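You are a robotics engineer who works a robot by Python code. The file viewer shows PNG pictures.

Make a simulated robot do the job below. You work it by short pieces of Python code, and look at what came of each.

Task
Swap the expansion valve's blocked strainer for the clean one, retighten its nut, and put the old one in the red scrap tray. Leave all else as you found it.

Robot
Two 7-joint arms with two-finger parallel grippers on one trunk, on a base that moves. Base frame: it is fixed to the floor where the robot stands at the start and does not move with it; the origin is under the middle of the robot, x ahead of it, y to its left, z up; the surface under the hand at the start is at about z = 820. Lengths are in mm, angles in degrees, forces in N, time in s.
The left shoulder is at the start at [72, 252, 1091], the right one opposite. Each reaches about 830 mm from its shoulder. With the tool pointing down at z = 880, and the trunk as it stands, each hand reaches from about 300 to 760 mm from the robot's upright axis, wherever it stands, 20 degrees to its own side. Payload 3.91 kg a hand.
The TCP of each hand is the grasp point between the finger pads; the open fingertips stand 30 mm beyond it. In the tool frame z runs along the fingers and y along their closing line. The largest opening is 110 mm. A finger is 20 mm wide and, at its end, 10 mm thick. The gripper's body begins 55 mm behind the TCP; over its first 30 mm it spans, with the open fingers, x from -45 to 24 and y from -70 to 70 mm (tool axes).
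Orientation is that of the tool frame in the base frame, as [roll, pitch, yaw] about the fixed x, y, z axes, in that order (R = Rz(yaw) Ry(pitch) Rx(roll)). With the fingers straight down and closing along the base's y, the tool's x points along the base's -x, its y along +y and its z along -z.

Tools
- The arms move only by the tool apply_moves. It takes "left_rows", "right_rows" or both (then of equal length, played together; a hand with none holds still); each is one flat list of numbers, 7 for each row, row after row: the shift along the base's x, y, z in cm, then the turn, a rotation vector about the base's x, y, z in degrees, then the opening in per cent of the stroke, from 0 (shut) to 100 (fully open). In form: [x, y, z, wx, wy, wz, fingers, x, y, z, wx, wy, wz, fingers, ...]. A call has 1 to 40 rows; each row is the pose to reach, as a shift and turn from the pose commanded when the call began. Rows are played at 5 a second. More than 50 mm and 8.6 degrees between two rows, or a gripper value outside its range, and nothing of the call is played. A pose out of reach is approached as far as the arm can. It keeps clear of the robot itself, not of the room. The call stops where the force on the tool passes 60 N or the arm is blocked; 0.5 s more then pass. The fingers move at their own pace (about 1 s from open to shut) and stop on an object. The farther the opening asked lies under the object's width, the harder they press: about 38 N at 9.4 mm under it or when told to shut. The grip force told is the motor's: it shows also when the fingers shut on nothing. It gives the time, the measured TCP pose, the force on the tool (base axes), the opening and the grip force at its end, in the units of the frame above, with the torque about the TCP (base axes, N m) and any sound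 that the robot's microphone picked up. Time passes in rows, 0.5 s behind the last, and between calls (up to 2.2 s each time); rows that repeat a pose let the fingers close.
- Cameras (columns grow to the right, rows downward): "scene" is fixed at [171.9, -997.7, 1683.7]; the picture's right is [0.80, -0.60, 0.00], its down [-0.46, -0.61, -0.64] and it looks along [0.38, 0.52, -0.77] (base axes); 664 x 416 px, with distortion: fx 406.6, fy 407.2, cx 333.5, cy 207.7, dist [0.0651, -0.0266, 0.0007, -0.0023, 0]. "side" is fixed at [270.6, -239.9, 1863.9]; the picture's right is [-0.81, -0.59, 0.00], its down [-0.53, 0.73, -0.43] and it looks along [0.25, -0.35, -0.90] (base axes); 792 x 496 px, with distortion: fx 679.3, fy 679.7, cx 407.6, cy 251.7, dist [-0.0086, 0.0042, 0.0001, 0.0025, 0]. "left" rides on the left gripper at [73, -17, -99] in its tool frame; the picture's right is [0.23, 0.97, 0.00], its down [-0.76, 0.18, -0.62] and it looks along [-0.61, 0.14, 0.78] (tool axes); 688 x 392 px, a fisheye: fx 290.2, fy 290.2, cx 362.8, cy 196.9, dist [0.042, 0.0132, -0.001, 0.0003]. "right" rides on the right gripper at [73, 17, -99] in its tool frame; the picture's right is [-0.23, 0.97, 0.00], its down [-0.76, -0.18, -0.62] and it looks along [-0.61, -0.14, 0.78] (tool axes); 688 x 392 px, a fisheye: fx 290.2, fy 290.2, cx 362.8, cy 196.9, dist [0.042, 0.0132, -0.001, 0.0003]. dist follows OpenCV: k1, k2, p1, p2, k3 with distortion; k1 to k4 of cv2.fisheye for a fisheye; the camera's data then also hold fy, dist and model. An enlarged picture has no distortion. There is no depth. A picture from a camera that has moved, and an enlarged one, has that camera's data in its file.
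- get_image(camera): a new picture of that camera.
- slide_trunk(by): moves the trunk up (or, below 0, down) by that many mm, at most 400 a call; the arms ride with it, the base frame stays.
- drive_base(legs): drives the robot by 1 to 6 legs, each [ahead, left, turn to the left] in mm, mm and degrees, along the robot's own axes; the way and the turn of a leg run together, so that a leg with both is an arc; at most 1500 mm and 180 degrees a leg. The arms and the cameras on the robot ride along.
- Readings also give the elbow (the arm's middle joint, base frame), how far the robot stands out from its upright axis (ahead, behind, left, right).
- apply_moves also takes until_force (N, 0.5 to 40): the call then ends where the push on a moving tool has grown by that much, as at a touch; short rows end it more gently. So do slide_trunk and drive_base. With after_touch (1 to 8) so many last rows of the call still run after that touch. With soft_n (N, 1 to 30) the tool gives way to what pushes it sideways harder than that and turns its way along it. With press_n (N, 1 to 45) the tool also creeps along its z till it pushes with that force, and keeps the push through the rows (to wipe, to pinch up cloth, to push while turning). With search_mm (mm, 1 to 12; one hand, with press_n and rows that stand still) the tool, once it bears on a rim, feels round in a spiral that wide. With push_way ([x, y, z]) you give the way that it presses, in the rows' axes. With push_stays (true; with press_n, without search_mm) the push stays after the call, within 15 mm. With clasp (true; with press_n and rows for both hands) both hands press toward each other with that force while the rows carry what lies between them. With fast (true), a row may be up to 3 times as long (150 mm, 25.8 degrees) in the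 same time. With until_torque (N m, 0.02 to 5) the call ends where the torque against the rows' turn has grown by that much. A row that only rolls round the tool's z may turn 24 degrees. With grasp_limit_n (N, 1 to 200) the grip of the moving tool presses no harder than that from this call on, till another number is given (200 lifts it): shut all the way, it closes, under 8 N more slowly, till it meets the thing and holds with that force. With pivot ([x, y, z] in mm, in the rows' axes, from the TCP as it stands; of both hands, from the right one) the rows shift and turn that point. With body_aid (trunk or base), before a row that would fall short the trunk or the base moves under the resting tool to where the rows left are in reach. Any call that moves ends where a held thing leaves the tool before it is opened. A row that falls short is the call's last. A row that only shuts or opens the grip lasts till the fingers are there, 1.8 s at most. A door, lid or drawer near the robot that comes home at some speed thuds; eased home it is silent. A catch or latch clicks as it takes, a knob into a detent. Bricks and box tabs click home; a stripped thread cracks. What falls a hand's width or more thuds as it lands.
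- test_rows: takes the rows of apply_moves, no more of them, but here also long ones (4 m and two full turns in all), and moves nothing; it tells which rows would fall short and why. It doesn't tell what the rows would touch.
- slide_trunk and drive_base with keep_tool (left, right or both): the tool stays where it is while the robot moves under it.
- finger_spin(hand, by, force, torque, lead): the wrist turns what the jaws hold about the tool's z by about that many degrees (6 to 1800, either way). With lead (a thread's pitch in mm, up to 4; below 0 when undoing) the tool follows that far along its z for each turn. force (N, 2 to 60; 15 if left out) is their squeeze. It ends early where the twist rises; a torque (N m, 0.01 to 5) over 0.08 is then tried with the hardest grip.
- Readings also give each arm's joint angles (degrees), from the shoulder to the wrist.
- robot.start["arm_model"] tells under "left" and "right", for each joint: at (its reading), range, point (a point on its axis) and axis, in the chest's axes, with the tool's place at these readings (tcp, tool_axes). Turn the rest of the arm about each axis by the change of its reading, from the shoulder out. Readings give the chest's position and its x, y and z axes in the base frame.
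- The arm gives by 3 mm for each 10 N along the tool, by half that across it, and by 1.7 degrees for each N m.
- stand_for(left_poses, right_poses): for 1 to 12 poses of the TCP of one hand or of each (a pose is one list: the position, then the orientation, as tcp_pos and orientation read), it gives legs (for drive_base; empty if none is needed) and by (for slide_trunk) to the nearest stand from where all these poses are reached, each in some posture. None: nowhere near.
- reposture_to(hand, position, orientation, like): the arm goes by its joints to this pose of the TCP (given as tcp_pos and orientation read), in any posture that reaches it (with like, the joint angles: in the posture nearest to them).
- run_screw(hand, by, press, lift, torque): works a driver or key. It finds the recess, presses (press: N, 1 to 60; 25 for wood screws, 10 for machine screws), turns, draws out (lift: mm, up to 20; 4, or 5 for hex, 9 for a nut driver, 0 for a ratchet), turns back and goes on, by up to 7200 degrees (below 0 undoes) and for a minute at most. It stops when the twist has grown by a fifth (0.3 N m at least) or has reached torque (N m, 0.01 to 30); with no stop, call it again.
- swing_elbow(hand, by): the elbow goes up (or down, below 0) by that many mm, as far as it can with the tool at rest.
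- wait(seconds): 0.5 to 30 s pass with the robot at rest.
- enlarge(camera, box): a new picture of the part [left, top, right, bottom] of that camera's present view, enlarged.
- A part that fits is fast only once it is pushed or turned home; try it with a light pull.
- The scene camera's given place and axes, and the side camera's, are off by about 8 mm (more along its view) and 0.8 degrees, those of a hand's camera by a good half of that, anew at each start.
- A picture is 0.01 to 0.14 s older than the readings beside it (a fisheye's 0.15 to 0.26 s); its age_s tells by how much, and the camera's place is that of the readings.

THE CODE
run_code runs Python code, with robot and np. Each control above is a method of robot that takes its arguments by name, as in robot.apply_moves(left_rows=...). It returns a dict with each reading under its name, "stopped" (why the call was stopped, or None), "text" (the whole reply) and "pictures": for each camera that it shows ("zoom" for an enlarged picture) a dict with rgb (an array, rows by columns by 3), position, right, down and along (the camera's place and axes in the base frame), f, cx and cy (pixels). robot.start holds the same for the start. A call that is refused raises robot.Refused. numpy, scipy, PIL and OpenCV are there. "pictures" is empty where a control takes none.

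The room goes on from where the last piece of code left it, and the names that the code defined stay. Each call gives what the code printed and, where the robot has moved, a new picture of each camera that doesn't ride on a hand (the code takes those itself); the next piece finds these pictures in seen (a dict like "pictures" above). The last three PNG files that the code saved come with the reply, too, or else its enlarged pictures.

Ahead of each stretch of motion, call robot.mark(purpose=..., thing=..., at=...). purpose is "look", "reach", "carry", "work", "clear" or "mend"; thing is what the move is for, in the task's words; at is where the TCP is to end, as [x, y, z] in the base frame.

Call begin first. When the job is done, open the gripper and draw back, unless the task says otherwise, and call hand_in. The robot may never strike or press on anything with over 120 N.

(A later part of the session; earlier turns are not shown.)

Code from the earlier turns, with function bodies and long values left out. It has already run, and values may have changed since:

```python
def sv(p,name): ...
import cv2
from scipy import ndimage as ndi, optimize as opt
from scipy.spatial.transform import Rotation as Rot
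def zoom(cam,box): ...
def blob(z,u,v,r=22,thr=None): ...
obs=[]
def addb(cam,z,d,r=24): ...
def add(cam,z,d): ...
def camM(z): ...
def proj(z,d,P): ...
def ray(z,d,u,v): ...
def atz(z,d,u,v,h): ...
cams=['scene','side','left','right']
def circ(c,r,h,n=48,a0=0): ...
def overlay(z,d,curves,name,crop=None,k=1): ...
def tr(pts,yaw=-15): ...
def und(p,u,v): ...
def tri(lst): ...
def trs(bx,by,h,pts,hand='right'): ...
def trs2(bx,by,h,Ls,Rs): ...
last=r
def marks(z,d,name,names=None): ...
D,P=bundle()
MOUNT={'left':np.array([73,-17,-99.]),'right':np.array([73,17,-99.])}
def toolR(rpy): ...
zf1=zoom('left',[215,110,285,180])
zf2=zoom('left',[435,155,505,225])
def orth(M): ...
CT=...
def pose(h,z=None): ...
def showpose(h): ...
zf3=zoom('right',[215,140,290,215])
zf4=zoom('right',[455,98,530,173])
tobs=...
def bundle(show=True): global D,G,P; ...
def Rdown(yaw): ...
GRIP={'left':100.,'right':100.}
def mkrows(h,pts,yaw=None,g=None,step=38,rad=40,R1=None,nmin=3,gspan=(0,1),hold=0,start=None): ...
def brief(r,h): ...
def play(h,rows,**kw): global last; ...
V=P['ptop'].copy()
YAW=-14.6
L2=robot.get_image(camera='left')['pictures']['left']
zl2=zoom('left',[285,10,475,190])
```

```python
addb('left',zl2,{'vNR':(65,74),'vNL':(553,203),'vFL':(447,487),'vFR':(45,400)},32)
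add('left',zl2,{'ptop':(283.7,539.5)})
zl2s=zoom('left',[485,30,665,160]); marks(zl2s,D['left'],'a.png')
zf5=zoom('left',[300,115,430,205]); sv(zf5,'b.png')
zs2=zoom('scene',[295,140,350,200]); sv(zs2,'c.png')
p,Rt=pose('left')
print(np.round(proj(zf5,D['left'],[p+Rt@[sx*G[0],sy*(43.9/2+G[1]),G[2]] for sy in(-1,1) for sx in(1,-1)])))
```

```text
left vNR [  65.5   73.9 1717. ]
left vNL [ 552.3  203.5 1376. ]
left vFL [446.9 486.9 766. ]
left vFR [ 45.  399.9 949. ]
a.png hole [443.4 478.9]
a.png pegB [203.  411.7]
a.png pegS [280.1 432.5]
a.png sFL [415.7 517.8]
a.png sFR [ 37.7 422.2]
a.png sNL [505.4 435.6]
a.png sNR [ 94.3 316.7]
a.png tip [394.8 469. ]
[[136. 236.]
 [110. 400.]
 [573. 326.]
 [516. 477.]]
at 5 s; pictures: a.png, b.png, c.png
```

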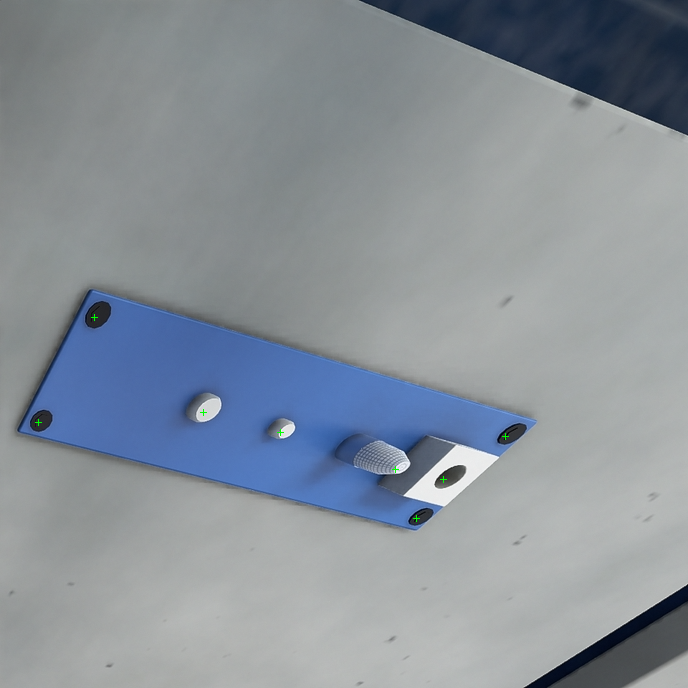

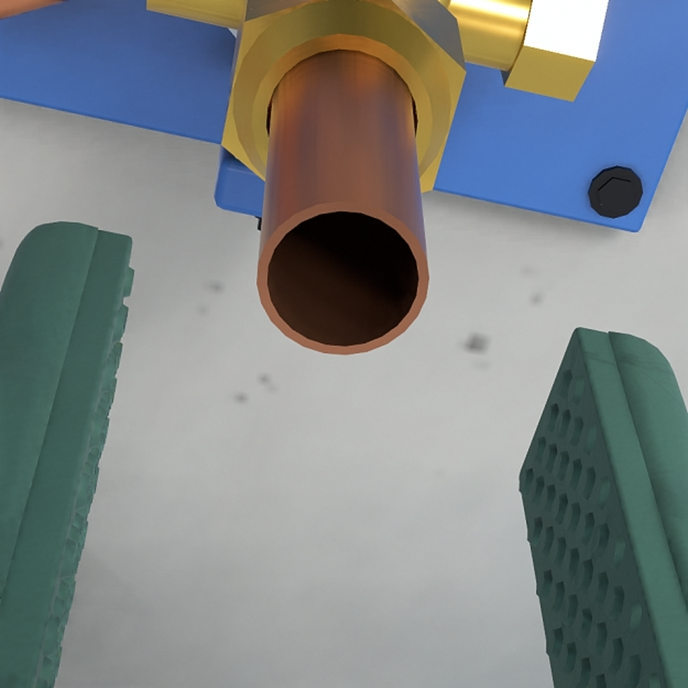

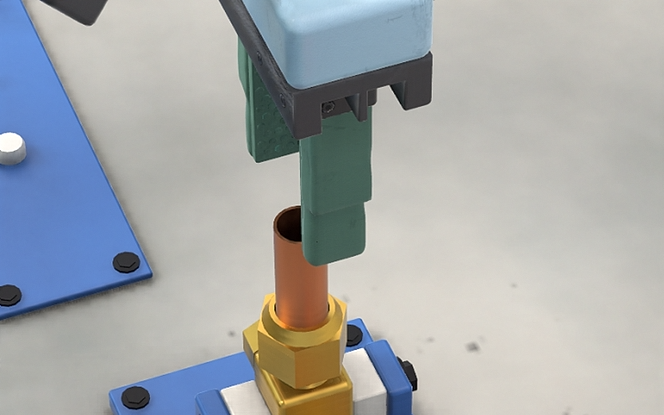

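```python
addb('left',zl2s,{'sNR':(98,314),'sFR':(41,420),'sNL':(512,433),'sFL':(420,516)},20)
add('left',zl2s,{'pegB':(208,409.5),'pegS':(285.5,430),'tip':(401,466.5),'hole':(450.5,476.5)})
add('left',zf5,{'ptop':(343,278)})
tobs+=[('left',zf5,1,-1,43.9,133,235),('left',zf5,1,1,43.9,576,326),('left',zf5,-1,1,43.9,519,477)]
E={}
def skey(c,z): return (c,)+tuple(np.round(z['position'],0))
def t2r(Pw,p,e): return p+Rot.from_rotvec(-np.radians(e[3:])).apply(np.atleast_2d(Pw)-p-e[:3])
def r2t(Pr,p,e): return p+e[:3]+Rot.from_rotvec(np.radians(e[3:])).apply(np.atleast_2d(Pr)-p)
def bundle(show=True):
    global D,P,G,E
    names=sorted({o[2] for o in obs})
    st=[]
    for o in obs:
        if o[0] in MOUNT and skey(o[0],o[1]) not in st: st.append(skey(o[0],o[1]))
    P0=[]
    for n in names:
        o=[x for x in obs if x[2]==n][0]
        P0.append(P[n] if n in P else atz(o[1],D[o[0]],o[3],o[4],900))
    N=len(names)
    ci=np.array([cams.index(o[0]) for o in obs]); ni=np.array([names.index(o[2]) for o in obs])
    si=np.array([st.index(skey(o[0],o[1])) if o[0] in MOUNT else -1 for o in obs])
    tp=np.array([pose(o[0],o[1])[0] if o[0] in MOUNT else np.zeros(3) for o in obs])
    Ms=np.array([camM(o[1]) for o in obs]); cp=np.array([o[1]['position'] for o in obs])
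    f=np.array([o[1]['f'] for o in obs])[:,None]; uv=np.array([[o[3]-o[1]['cx'],o[4]-o[1]['cy']] for o in obs])
    sg=np.hypot(.7,.15*f/np.linalg.norm(np.array(P0)[ni]-cp,axis=1)[:,None])
    def res(x):
        Dd=x[:24].reshape(4,6); g=x[24:27]; Pp=x[27:27+3*N].reshape(N,3); Ee=np.vstack([x[27+3*N:].reshape(-1,6),np.zeros(6)])
        e=Ee[si]; X=tp+Rot.from_rotvec(-np.radians(e[:,3:])).apply(Pp[ni]-tp-e[:,:3])
        q=np.einsum('nij,nj->ni',Ms,X-cp)-Dd[ci,:3]; q=Rot.from_rotvec(np.radians(Dd[ci,3:])).apply(q)
        r=list(((f*q[:,:2]/q[:,2:]-uv)/sg).ravel())
        for (c,z,sx,sy,w,u,v) in tobs:
            d=Dd[cams.index(c)]
            q=Rot.from_rotvec(np.radians(d[3:])).apply(CT[c]@(np.array([sx*g[0],sy*(w/2+g[1]),g[2]])-MOUNT[c])-d[:3])
            r+=list((z['f']*q[:2]/q[2]+(z['cx']-u,z['cy']-v))/(0.12*z['f']/150))
        r+=[(g[0]-10)/1,(g[1]-.4)/.7,(g[2]-30)/.7]
        for i,c in enumerate(cams):
            r+=list(Dd[i]/(np.array([5,5,8,.5,.5,.5]) if i<2 else np.array([2.7,2.7,4,.35,.35,.35])))
        for k_ in 'vs':
            zz=np.array([Pp[names.index(k_+k)][2] for k in('NL','NR','FL','FR')]); r+=list((zz-zz.mean())/0.15)
        r+=list((Ee[:-1]/[1,1,1,.2,.2,.2]).ravel())
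        return np.array(r)
    s=opt.least_squares(res,np.r_[np.concatenate([D[c] for c in cams]),G,np.ravel(P0),np.concatenate([E.get(k,np.zeros(6)) for k in st])])
    x=s.x; D={c:x[6*i:6*i+6] for i,c in enumerate(cams)}; G=x[24:27]; P={n:x[27+3*i:30+3*i] for i,n in enumerate(names)}
    E={k:x[27+3*N+6*i:33+3*N+6*i] for i,k in enumerate(st)}
    if show:
        print('cost',s.cost,len(s.fun)-len(s.x),'G',np.round(G,2))
        for c in cams: print(c,np.round(D[c],2))
        for n in names: print(n,np.round(P[n],1))
        for k in st: print([float(a) for a in k[1:]],k[0],np.round(E[k],2))
        for i,o in enumerate(obs+tobs):
            if np.abs(s.fun[2*i:2*i+2]).max()>2: print('big',o[0],o[2],np.round(s.fun[2*i:2*i+2],1))
np.set_printoptions(suppress=True)
bundle()
p,Rt=pose('left'); e=E[skey('left',zl2)]
print('ptop in reported frame',t2r(P['ptop'],p,e),t2r(P['ptop']-[0,0,56],p,e))
```

```text
left sNR [ 97.5 314.2 508. ]
left sFR [ 40.7 420.3 354. ]
left sNL [511.3 433.4 368. ]
left sFL [420.4 516.2 264. ]
cost 17.49678223981078 135 G [ 9.72  0.65 29.95]
scene [ 0.22 -1.71 -5.19  0.63 -0.74  0.44]
side [ 8.76  0.04 -5.72  0.11 -0.28 -0.13]
left [-0.32 -3.16 -4.91 -0.15  0.12 -0.28]
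right [-0.7   0.76  6.64  0.   -0.04  0.79]
hole [612.1 -48.1 839.7]
pegB [ 574.3 -193.4  829.3]
pegS [ 586.9 -144.9  828.8]
ptop [ 564.9 -428.6  978.9]
sFL [644.9 -24.9 823.4]
sFR [ 578.9 -278.4  823.3]
sNL [594.7 -11.6 823.4]
sNR [ 528.6 -265.2  823.4]
tip [599.7 -96.4 853.4]
vFL [ 627.1 -371.5  829.3]
vFR [ 591.3 -509.   829.3]
vNL [ 538.1 -348.3  829.3]
vNR [ 502.3 -485.8  829.3]
[356.0, -51.0, 1279.0] left [ 0.37 -0.1   0.04  0.03 -0.03  0.05]
[262.0, -412.0, 1225.0] right [-0.56 -0.21  0.28  0.03  0.05  0.03]
[377.0, -439.0, 1279.0] left [-0.34  0.56  0.29 -0.04 -0.02  0.01]
[192.0, -764.0, 1226.0] right [ 0.32  0.48 -0.5  -0.07  0.05  0.03]
[491.0, -426.0, 1122.0] left [ 0.51 -0.55 -0.3  -0.11  0.08 -0.02]
ptop in reported frame [[ 564.460576   -427.98291169  979.1898375 ]] [[ 564.54081192 -427.87925462  923.18999091]]
at 5 s; pictures: none, as the robot has not moved
```

```python
VL=np.array([564.5,-427.9])
play('left',mkrows('left',[[*VL,944.5]],YAW,36,step=25))
def autobolts(h,z,names,r=30):
    out=[]
    for n in names:
        u,v=proj(z,D[h],P[n])[0]; u,v=int(round(u)),int(round(v))
        rr=6.0*z['f']/((P[n]-z['position'])@z['along'])
        if not(rr*1.5<u<z['rgb'].shape[1]-rr*1.5 and rr*1.5<v<z['rgb'].shape[0]-rr*1.5): continue
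        b=blob(z,u,v,int(rr*2.2)); out.append((n,b[0],b[1],b[2]/(np.pi*rr*rr),b[0]-u,b[1]-v))
    return out
L3=robot.get_image(camera='left')['pictures']['left']; sv(L3,'a.png')
zl3=zoom('left',[280,100,450,290])
V=P['ptop']
cs=[circ(VL,9.45,979.2),circ(VL,17.3,931.2,6,45.3),circ(VL,17.3,912,6,45.3)]
overlay(zl3,D['left'],cs,'b.png',None,1.5)
sv(zoom('scene',[295,160,350,215]),'c.png')
```

```text
stopped None | t 7.0 F [0.1, 0.0, -0.2] M [0.02, -0.02, -0.03] w 40.4 gf 0.1 j [128.8, 10.7, -94.8, 80.3, -81.0, 88.3, -110.9]
  > left joints allow a turn about the tool's z of: [60.0, -290.0]
left [ 566.19 -428.    941.87] [179.97  -0.26 165.16]
at 7 s; pictures: scene, side, a.png, b.png, c.png
```

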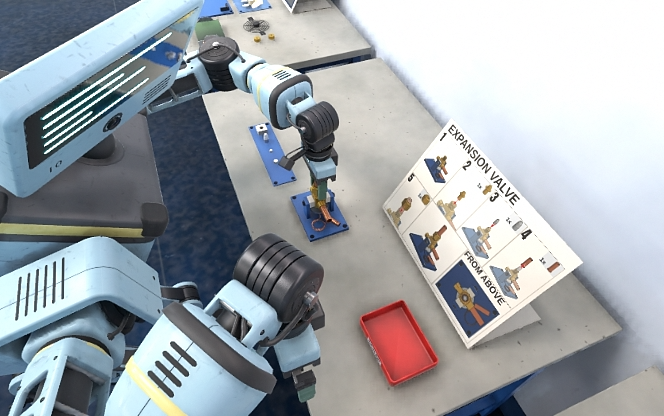

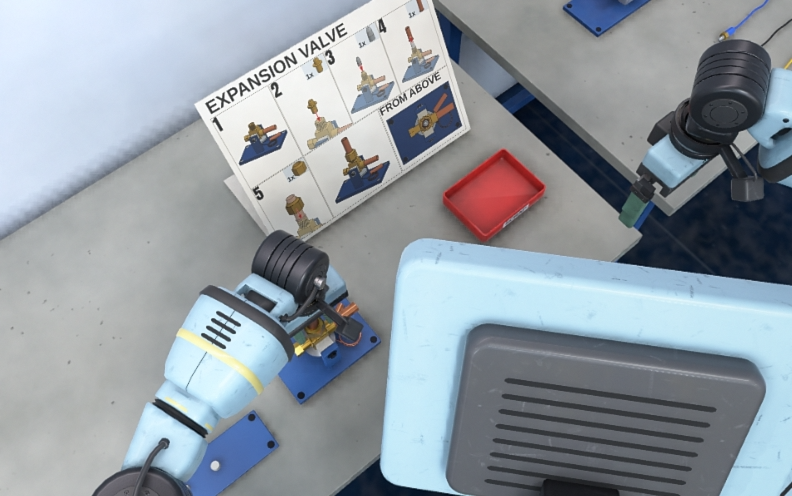

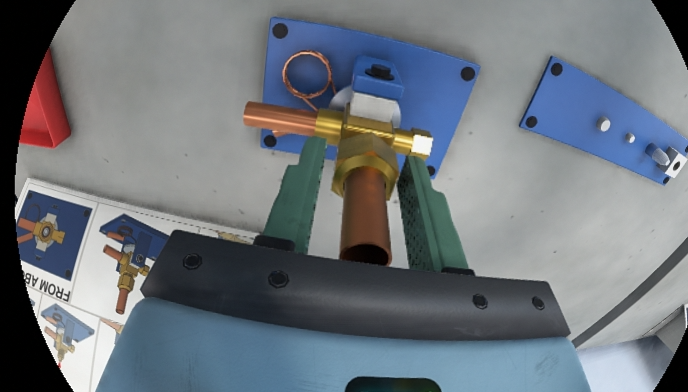

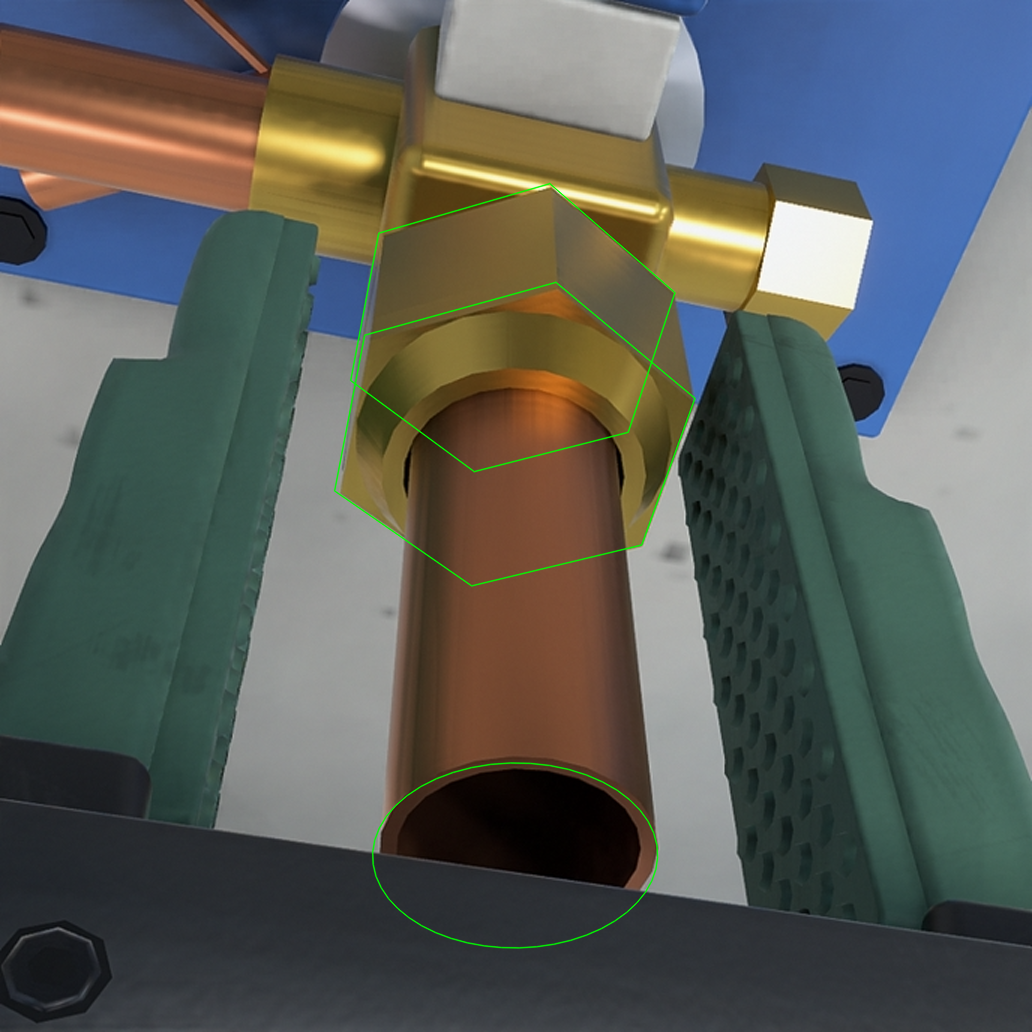

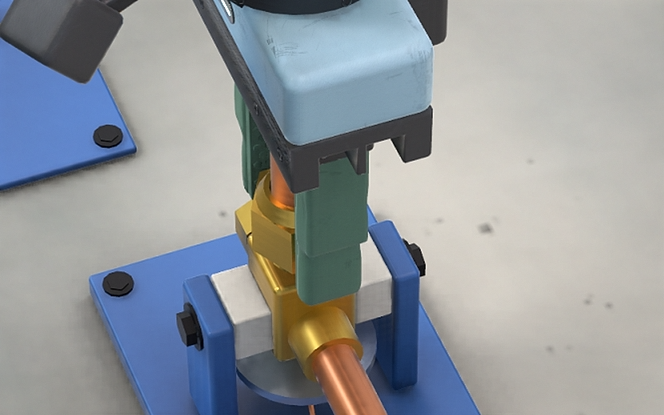

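```python
play('left',mkrows('left',[[*VL,943.5]],YAW,31,nmin=2)[1:])
robot.mark(purpose='work',thing='expansion valve nut',at=[564.5,-427.9,950])
last=robot.finger_spin(hand='left',by=-1080,force=20,torque=2.0,lead=-1.7)
print(last['text']); showpose('left')
sv(zoom('left',[280,100,450,290]),'a.png'); sv(zoom('scene',[295,160,350,215]),'b.png'); sv(zoom('right',[600,110,686,200]),'c.png')
```

```text
stopped None | t 7.6 F [-1.1, 0.4, -0.3] M [-0.01, 0.0, 0.01] w 34.7 gf 0.1 j [129.0, 10.8, -94.6, 80.7, -80.9, 88.5, -110.1]
  > left joints allow a turn about the tool's z of: [60.0, -300.0]
left [ 562.88 -427.65  944.68] [-179.96   -0.32  165.65]
clock: 47.7
left_tcp_pos: [567.1, -428.1, 950.7]
left_orientation: [-179.8, -0.1, -14.5]
left_wrist_force: [0.8, -0.4, 0.2]
left_mean force: [-0.31, -0.04, -1.06]
left_moment: [0.01, -0.03, 0.01]
left_grip_width: 45.6
left_finger_force: 0.1
left_joint angles: [121.6, 10.4, -82.9, 80.2, -90.1, 97.6, 70.1]
left_elbow: [510.7, -127.0, 1103.0]
right_tcp_pos: [260.2, -797.1, 1127.4]
right_orientation: [180.0, 0.1, 165.3]
right_wrist_force: [-0.7, -0.3, -0.7]
right_mean force: [0.24, 0.15, -0.1]
right_moment: [0.0, -0.02, 0.01]
right_grip_width: 110.2
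right_finger_force: 0.1
right_joint angles: [44.1, 112.7, 14.0, 116.5, 123.3, -103.3, 30.5]
right_elbow: [-31.4, -852.9, 1227.6]
trunk travel left (down, up): [-355.0, 159.0]
robot x, y, heading: [47.4, -298.2, -14.7]
stands out: [638.0, 305.0, 350.0, 634.0]
chest position: [98.3, -312.6, 1101.9]
chest axes: [[0.834, -0.2198, -0.5061], [0.2549, 0.967, 0.0], [0.4894, -0.129, 0.8625]]
fingers rolled: -1080.0
strokes: 7
left [ 566.35 -427.88  951.02] [-179.83    0.06  -14.49]
at 48 s; pictures: scene, side, a.png, b.png, c.png
```

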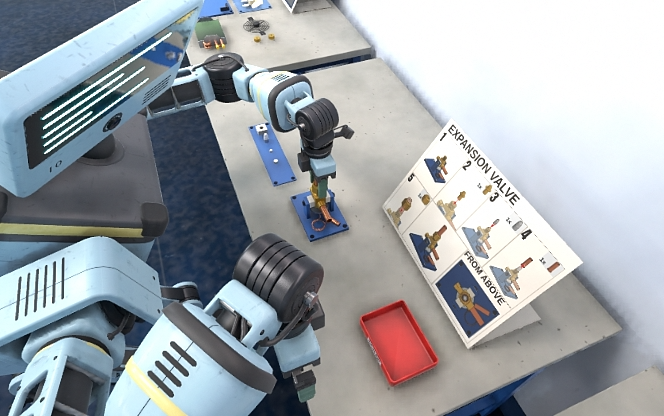

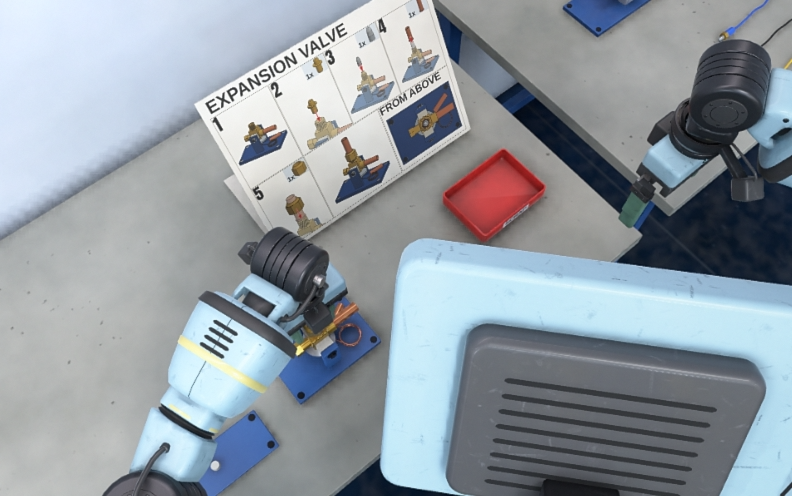

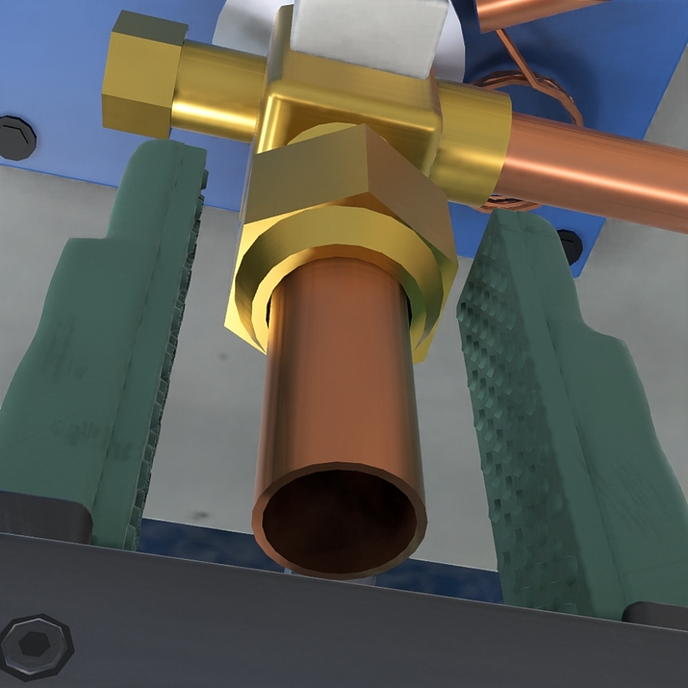

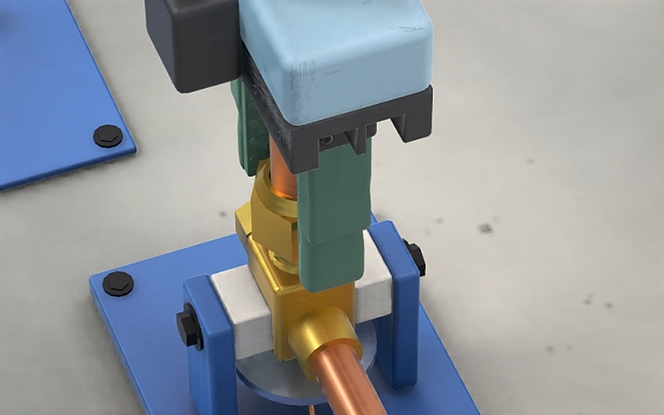

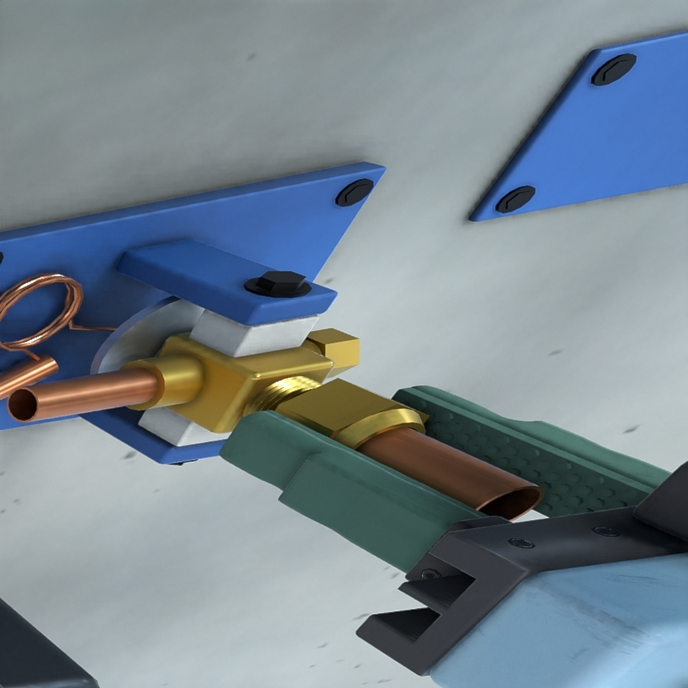

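```python
zl4=zoom('left',[280,100,450,290]); zl4b=zoom('left',[250,0,480,200])
def fithex(z,d,pts,c0,h0,a0):
    # pts: (corner index, top?, u, v)
    def res(x):
        r=[]
        for k,top,u,v in pts:
            a=np.radians(x[3]+60*k)
            r+=list(proj(z,d,[x[0]+17.1*np.cos(a),x[1]+17.1*np.sin(a),x[2]+(19.2 if top else 0)])[0]-(u,v))
        return np.r_[r,(x[:2]-c0)*20]
    s=opt.least_squares(res,[*c0,h0,a0]); return np.round(s.x,2),np.round(s.fun,1)
print(atz(zl4,D['left'],340,521,979.2), atz(zl3,D['left'],519/1.5,858/1.5,979.2))
c4=atz(zl4,D['left'],340,521,979.2)[:2]
print(fithex(zl4,D['left'],[(0,0,365,124),(0,1,369,192),(1,1,245,222),(1,0,252,154),(-1,1,459,261),(2,1,224,324)],c4,917,-15))
print(fithex(zl3,D['left'],[(0,0,551/1.5,188/1.5),(0,1,557/1.5,287/1.5),(1,1,368/1.5,337/1.5),(-1,1,694/1.5,402/1.5),(2,1,340/1.5,490/1.5)],VL+[.3,0],912,165))
print(autobolts('left',zl4b,['vNL','vNR','vFL','vFR']))
marks(zl4b,D['left'],'a.png')
```

```text
[ 565.72608298 -427.80874844  979.2       ] [ 564.29293172 -427.58758119  979.2       ]
(array([ 565.77, -427.76,  917.18,  -14.21]), array([-0.4,  1. , -1.3, -2.5,  1.1,  1. ,  3.4,  2.5, -2.4,  2.2,  3. ,
       -1.9,  0.9,  1. ]))
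(array([ 564.81, -427.84,  911.9 ,  164.8 ]), array([-0.1, -0.2,  0.1, -0.3, -0.1,  0.1, -0.8, -0.2, -2.4,  0.3,  0.2,
        1.2]))
[('vNL', np.float64(103.53053892215569), np.float64(481.1976047904192), np.float64(0.8262607711677532), np.float64(-5.469461077844315), np.float64(-3.8023952095808227)), ('vNR', np.float64(500.36144039364797), np.float64(567.2596734511295), np.float64(5.196308332121342), np.float64(0.36144039364796754), np.float64(3.2596734511295153)), ('vFL', np.float64(112.53415453527435), np.float64(166.45744680851064), np.float64(1.036087454364712), np.float64(-6.465845464725646), np.float64(-7.542553191489361)), ('vFR', np.float64(613.3391812865497), np.float64(298.4926900584795), np.float64(0.9767136437460407), np.float64(-1.6608187134503396), np.float64(-5.507309941520475))]
a.png vFL [119.3 173.9]
a.png vFR [615.3 303.5]
a.png vNL [108.5 484.7]
a.png vNR [500.5 563.8]
at 48 s; pictures: a.png
```

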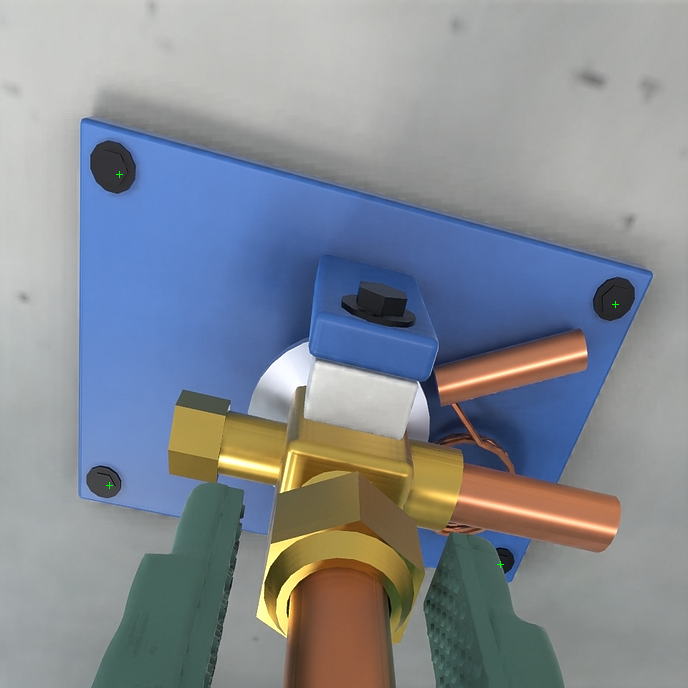

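```python
add('left',zl4b,{'vNL':(103.5,481.2),'vFL':(112.5,166.5),'vFR':(613.3,298.5)}); add('left',zl4,{'ptop':(340,521)})
last=robot.finger_spin(hand='left',by=-1080,force=20,torque=1.0,lead=-1.8)
print(last['text']); showpose('left')
zl5=zoom('left',[280,100,450,290]); sv(zl5,'a.png'); zs5=zoom('scene',[295,160,350,215]); sv(zs5,'b.png'); zr5=zoom('right',[600,110,686,200]); sv(zr5,'c.png')
```

```text
clock: 66.8
left_tcp_pos: [566.0, -427.1, 956.7]
left_orientation: [179.7, 0.3, 65.7]
left_wrist_force: [0.1, 0.5, 0.7]
left_moment: [0.01, -0.01, 0.01]
left_grip_width: 29.7
left_finger_force: 19.0
left_joint angles: [119.1, 10.3, -78.2, 80.6, -93.4, 100.8, 150.2]
left_elbow: [509.8, -127.3, 1087.2]
right_tcp_pos: [260.3, -797.1, 1127.4]
right_orientation: [180.0, 0.1, 165.3]
right_wrist_force: [0.3, -0.5, 0.0]
right_moment: [0.03, 0.01, -0.01]
right_grip_width: 110.2
right_finger_force: 0.0
right_joint angles: [44.1, 112.7, 14.0, 116.5, 123.3, -103.3, 30.5]
right_elbow: [-31.4, -852.9, 1227.6]
trunk travel left (down, up): [-355.0, 159.0]
robot x, y, heading: [47.4, -298.2, -14.7]
stands out: [597.0, 305.0, 352.0, 634.0]
chest position: [98.3, -312.6, 1101.9]
chest axes: [[0.8339, -0.2198, -0.5062], [0.2549, 0.967, 0.0], [0.4895, -0.1291, 0.8624]]
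fingers rolled: -440.0
strokes: 3
stopped: it has come off its thread and is still held
left [ 566.87 -426.83  957.98] [179.63   0.29  65.65]
at 67 s; pictures: scene, side, a.png, b.png, c.png
```

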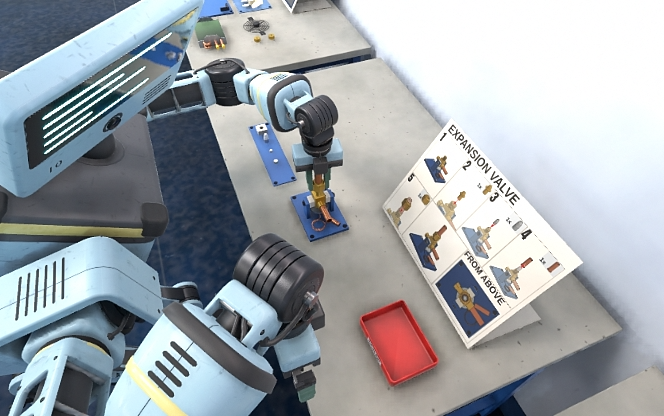

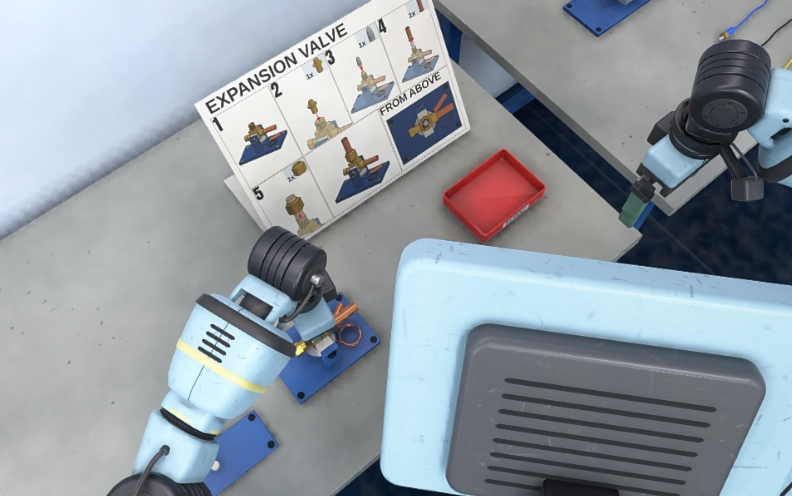

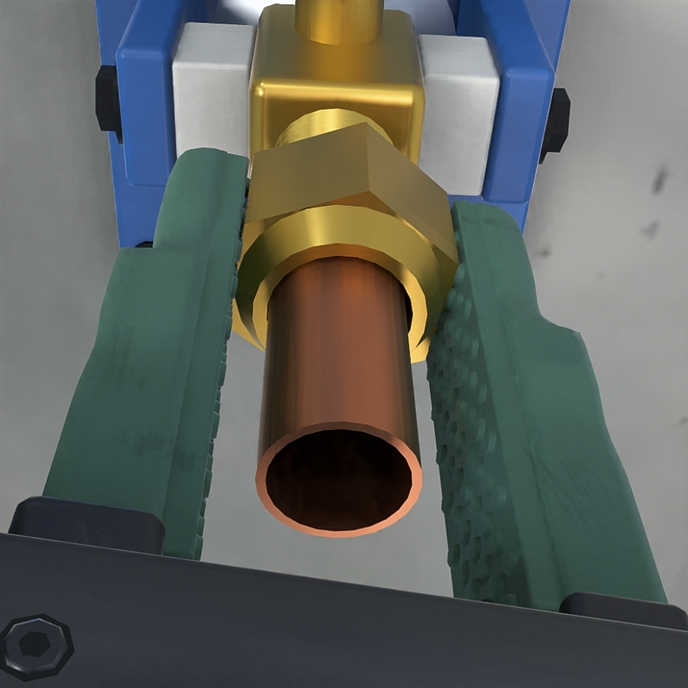

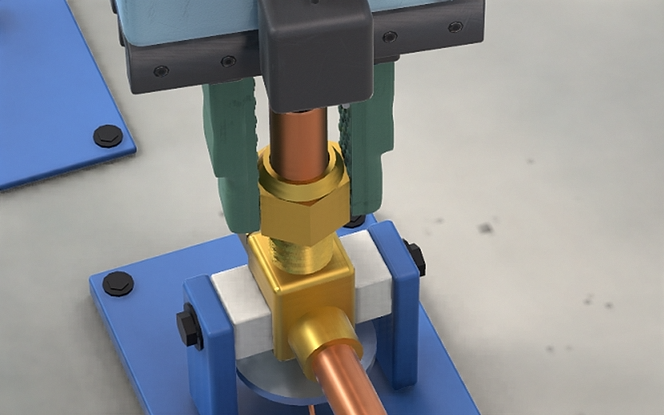

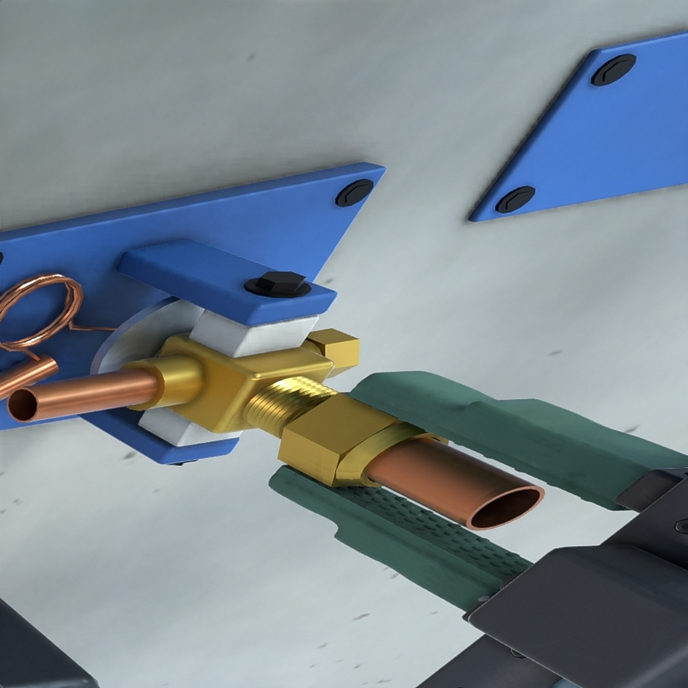

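```python
print(atz(zl5,D['left'],339,479.5,979.2))
p,Rt=showpose('left')
NUT=P['pegB'][:2]+(P['pegB'][:2]-P['pegS'][:2]); print('nut place',NUT)
robot.mark(purpose='carry',thing='expansion valve nut',at=[float(NUT[0]),float(NUT[1]),857])
play('left',mkrows('left',[[p[0]-0.7,p[1]-0.5,1026]],step=11))
zl6=zoom('left',[280,60,450,250]); sv(zl6,'a.png'); zs6=zoom('scene',[295,150,350,205]); sv(zs6,'b.png'); zr6=zoom('right',[600,110,686,200]); sv(zr6,'c.png')
```

```text
[ 566.29291813 -427.9909252   979.2       ]
left [ 566.87 -426.83  957.98] [179.63   0.29  65.65]
nut place [ 561.7053642  -241.84207945]
stopped None | t 69.0 F [0.1, 0.8, -0.2] M [-0.02, -0.01, -0.02] w 33.9 gf 0.1 j [129.9, 9.5, -81.5, 76.9, -83.1, 101.4, 149.3]
  > left joints allow a turn about the tool's z of: [320.0, -20.0]
left [ 565.16 -427.96 1025.58] [179.78   0.25  65.65]
at 69 s; pictures: scene, side, a.png, b.png, c.png
```

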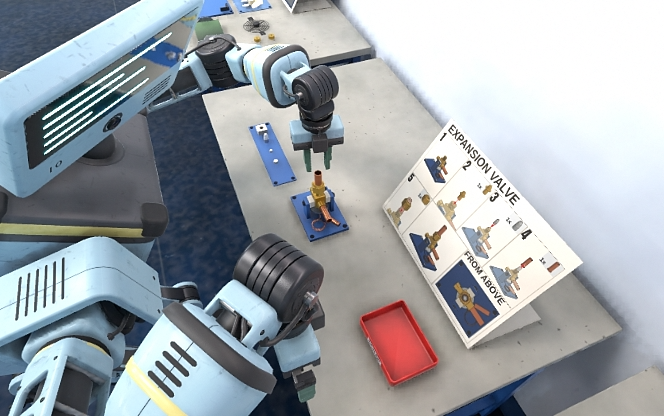

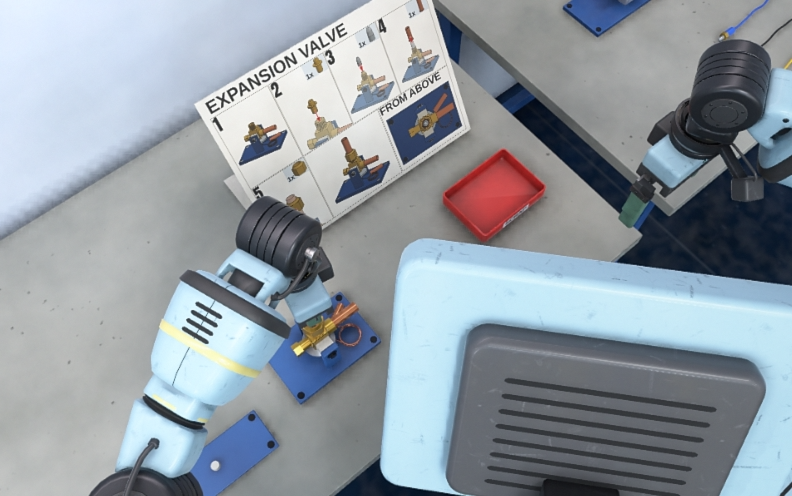

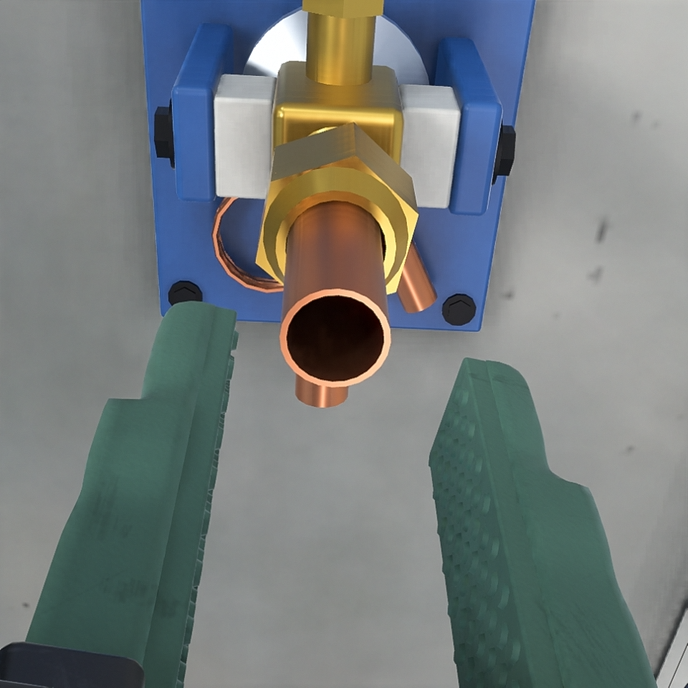

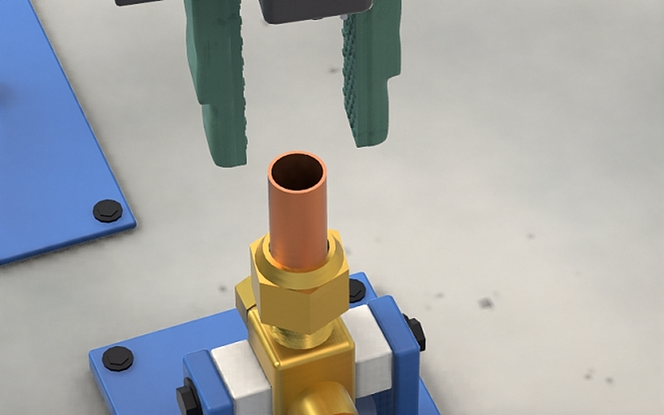

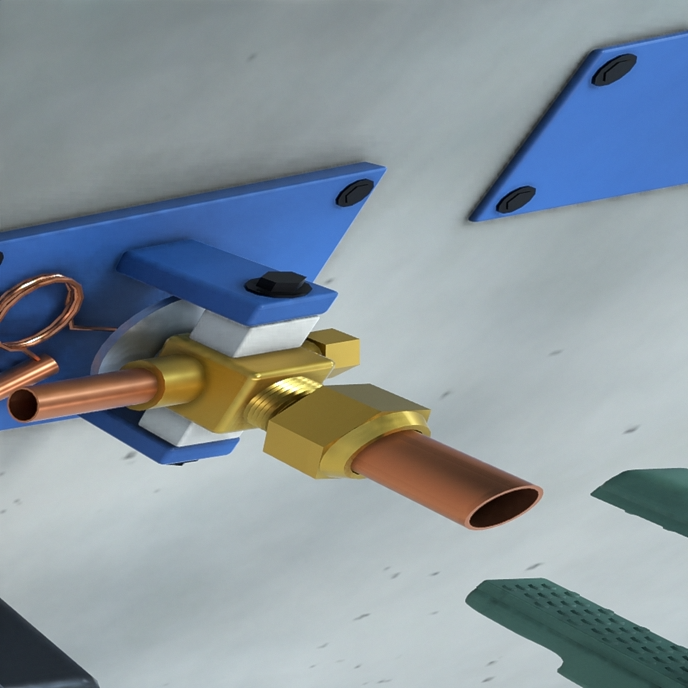

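```python
c6=atz(zl6,D['left'],335.3,337.7,979.2); print(c6)
print(fithex(zl6,D['left'],[(0,0,353,124),(0,1,357,157),(1,1,271,181),(-1,1,419,211),(2,1,257,259),(-2,1,396,293)],c6[:2],919,65))
zl6b=zoom('left',[270,0,470,190]); ab=autobolts('left',zl6b,['vNL','vNR','vFL','vFR']); print([(a[0],np.round(a[1:],2)) for a in ab])
for a in ab:
    if .7<a[3]<1.3: add('left',zl6b,{a[0]:(a[1],a[2])})
add('left',zl6,{'ptop':(335.3,337.7)})
addb('right',zr6,{'vNL':(354,193),'sNR':(613,69),'sFR':(515,199)},30); add('right',zr6,{'ptop':(505,507)})
bundle()
```

```text
[ 564.71529183 -428.29059452  979.2       ]
(array([ 564.8 , -428.3 ,  918.61,   65.18]), array([ 0.4, -0.2, -1.8, -1.3,  0.4, -0.1, -2.5,  3.3, -1.3,  1.5, -2.2,
       -2.5,  1.7, -0.1]))
[('vNL', array([167.57,  61.47,   1.11,  -0.43,  -5.53])), ('vNR', array([188.2 , 513.82,   0.61,  -0.8 ,  -7.18])), ('vFL', array([489.07,  83.22,   1.08,   2.07,  -5.78])), ('vFR', array([422.59, 528.1 ,   0.84,   0.59,  -2.9 ]))]
right vNL [354.  192.4 628. ]
right sNR [613.4  69.4 796. ]
right sFR [515.  199.1 605. ]
cost 58.7147406590653 159 G [ 9.72  0.64 29.92]
scene [-0.85 -0.63 -6.07  0.57 -0.82  0.48]
side [10.15  1.19 -6.48  0.04 -0.19 -0.19]
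left [-0.35 -3.55 -4.93  0.    0.11 -0.27]
right [-0.57  0.74  6.65  0.02  0.    0.8 ]
hole [612.9 -47.6 839.5]
pegB [ 575.  -193.1  829. ]
pegS [ 587.7 -144.6  828.6]
ptop [ 565.2 -428.6  978.8]
sFL [645.9 -24.3 823.1]
sFR [ 579.7 -278.1  823.1]
sNL [595.5 -11.1 823.1]
sNR [ 529.3 -265.   823.1]
tip [600.4 -96.  853.2]
vFL [ 627.9 -371.4  829. ]
vFR [ 591.9 -509.1  828.9]
vNL [ 538.7 -348.1  829. ]
vNR [ 502.8 -485.9  828.9]
[356.0, -51.0, 1279.0] left [0.14 0.2  0.24 0.03 0.   0.04]
[262.0, -412.0, 1225.0] right [-0.5  -0.07  0.38  0.06  0.02  0.03]
[377.0, -439.0, 1279.0] left [-0.6   0.62  0.29 -0.04  0.01 -0.01]
[192.0, -764.0, 1226.0] right [ 0.82  0.7  -0.37 -0.09  0.08  0.  ]
[491.0, -426.0, 1122.0] left [ 0.64 -0.47 -0.19 -0.11  0.09 -0.04]
[641.0, -430.0, 1050.0] left [-0.58 -0.83 -0.39 -0.12 -0.02  0.02]
[580.0, -354.0, 1124.0] left [ 0.52  0.02 -0.13 -0.18  0.06 -0.  ]
big right vNL [ 2.6 -0.6]
big right sNR [ 3.3 -1.1]
big right sFR [ 3.2 -0.6]
big right ptop [ 2.8 -0.8]
big right vNL [-3.   0.5]
big right sNR [-2.9  0.4]
big right sFR [-2.4  0.5]
big right ptop [-2.7  1.2]
at 69 s; pictures: 117_zoom.png
```

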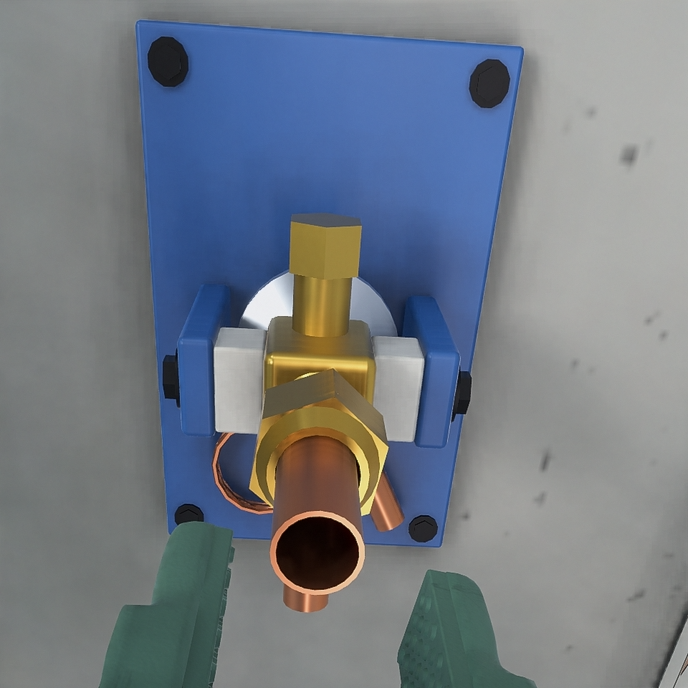

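```python
def skey(c,z): return (c,)+tuple(np.round(z['position'],1))
bundle(show=False)
def locate(h,names,keep=False,verbose=True):
    # true tool pose from the plate bolts in the hand camera
    pic=robot.get_image(camera=h)['pictures'][h]; p,Rt=pose(h,pic)
    K=np.array([[pic['f'],0,pic['cx']],[0,pic['fy'],pic['cy']],[0,0,1]]); ob=[]
    for n in names:
        q=Rot.from_rotvec(np.radians(D[h][3:])).apply(camM(pic)@(P[n]-pic['position'])-D[h][:3])
        if q[2]<.35*np.linalg.norm(q): continue
        u,v=cv2.fisheye.distortPoints(np.array([[q[:2]/q[2]]]),K,np.array(pic['dist'],float))[0,0]
        if not(30<u<672 and 12<v<380): continue
        hb=28; box=[int(max(0,u-hb)),int(max(0,v-hb)),int(min(688,u+hb)),int(min(392,v+hb))]
        z=zoom(h,box); u,v=np.round(proj(z,D[h],P[n])[0]).astype(int)
        cc=proj(z,D[h],circ(P[n],7.7,P[n][2]-1)); A=cv2.contourArea(cc.astype(np.float32))
        if cc.min()<3 or cc.max()>684: continue
        im=cv2.GaussianBlur(z['rgb'],(0,0),1.5).astype(float)
        m=ndi.binary_fill_holes((im[...,2]-im[...,0]<32)&(im[...,1]-im[...,0]<16)&(im[...,0]-im[...,2]<10)&(im[...,2]<105))
        l,_=ndi.label(m); k=l[v,u]
        if k==0: continue
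        a=(l==k).sum()/A; c=ndi.center_of_mass(l==k)
        if verbose: print('  ',n,'area',round(a,2),'d',np.round([c[1]-u,c[0]-v],1))
        if .93<a<1.3: ob.append((h,z,n,c[1],c[0]))
    def res(e):
        r=[(proj(z,D[h],t2r(P[n],p,e))[0]-(u,v))/(.2*z['f']/np.linalg.norm(P[n]-z['position'])) for _,z,n,u,v in ob]
        return np.r_[np.ravel(r),e/[.8,.8,.8,.12,.12,.12]]
    s=opt.least_squares(res,np.zeros(6)); e=s.x
    if keep: obs.extend(ob)
    print('locate',h,len(ob),'cost',round(s.cost,1),'e',np.round(e,2),'true tcp',np.round(p+e[:3],2),'tips',np.round(r2t(p+Rt@[0,0,30],p,e)[0],2))
    return p,Rt,e
BOLTS=[a+b for a in 'vs' for b in('NL','NR','FL','FR')]
V=P['ptop'].copy(); print(V)
locate('left',BOLTS)
robot.mark(purpose='mend',thing='expansion valve nut',at=[565.2,-428.4,952.5])
play('left',mkrows('left',[[565.5,-428.2,952.5]],-174.8,39,gspan=(0,.4)))
locate('left',BOLTS)
sv(zoom('left',[280,100,450,290]),'a.png')
```

```text
[ 565.17972673 -428.40242617  979.13074958]
   vNR area 0.39 d [ -4.6 -13.8]
   vFR area 0.57 d [-1.9 -3.1]
locate left 0 cost 0.0 e [0. 0. 0. 0. 0. 0.] true tcp [ 565.16 -427.96 1025.58] tips [ 565.21 -428.12  995.58]
stopped None | t 71.6 F [0.1, -0.1, -0.3] M [-0.01, 0.01, 0.01] w 41.7 gf 0.1 j [122.6, 10.6, -84.0, 80.4, -89.0, 96.8, 90.0]
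  > left joints allow a turn about the tool's z of: [260.0, -80.0]
left [ 564.58 -427.5   952.04] [-179.89   -0.1     5.16]
   vNL area 0.57 d [ -7.7 -18.6]
   vFR area 0.57 d [-13.6   2. ]
   sNR area 0.6 d [ -7.7 -26.5]
   sFR area 0.58 d [ -2.9 -25.3]
locate left 0 cost 0.0 e [0. 0. 0. 0. 0. 0.] true tcp [ 564.58 -427.5   952.04] tips [ 564.63 -427.44  922.04]
at 72 s; pictures: scene, side, a.png
```

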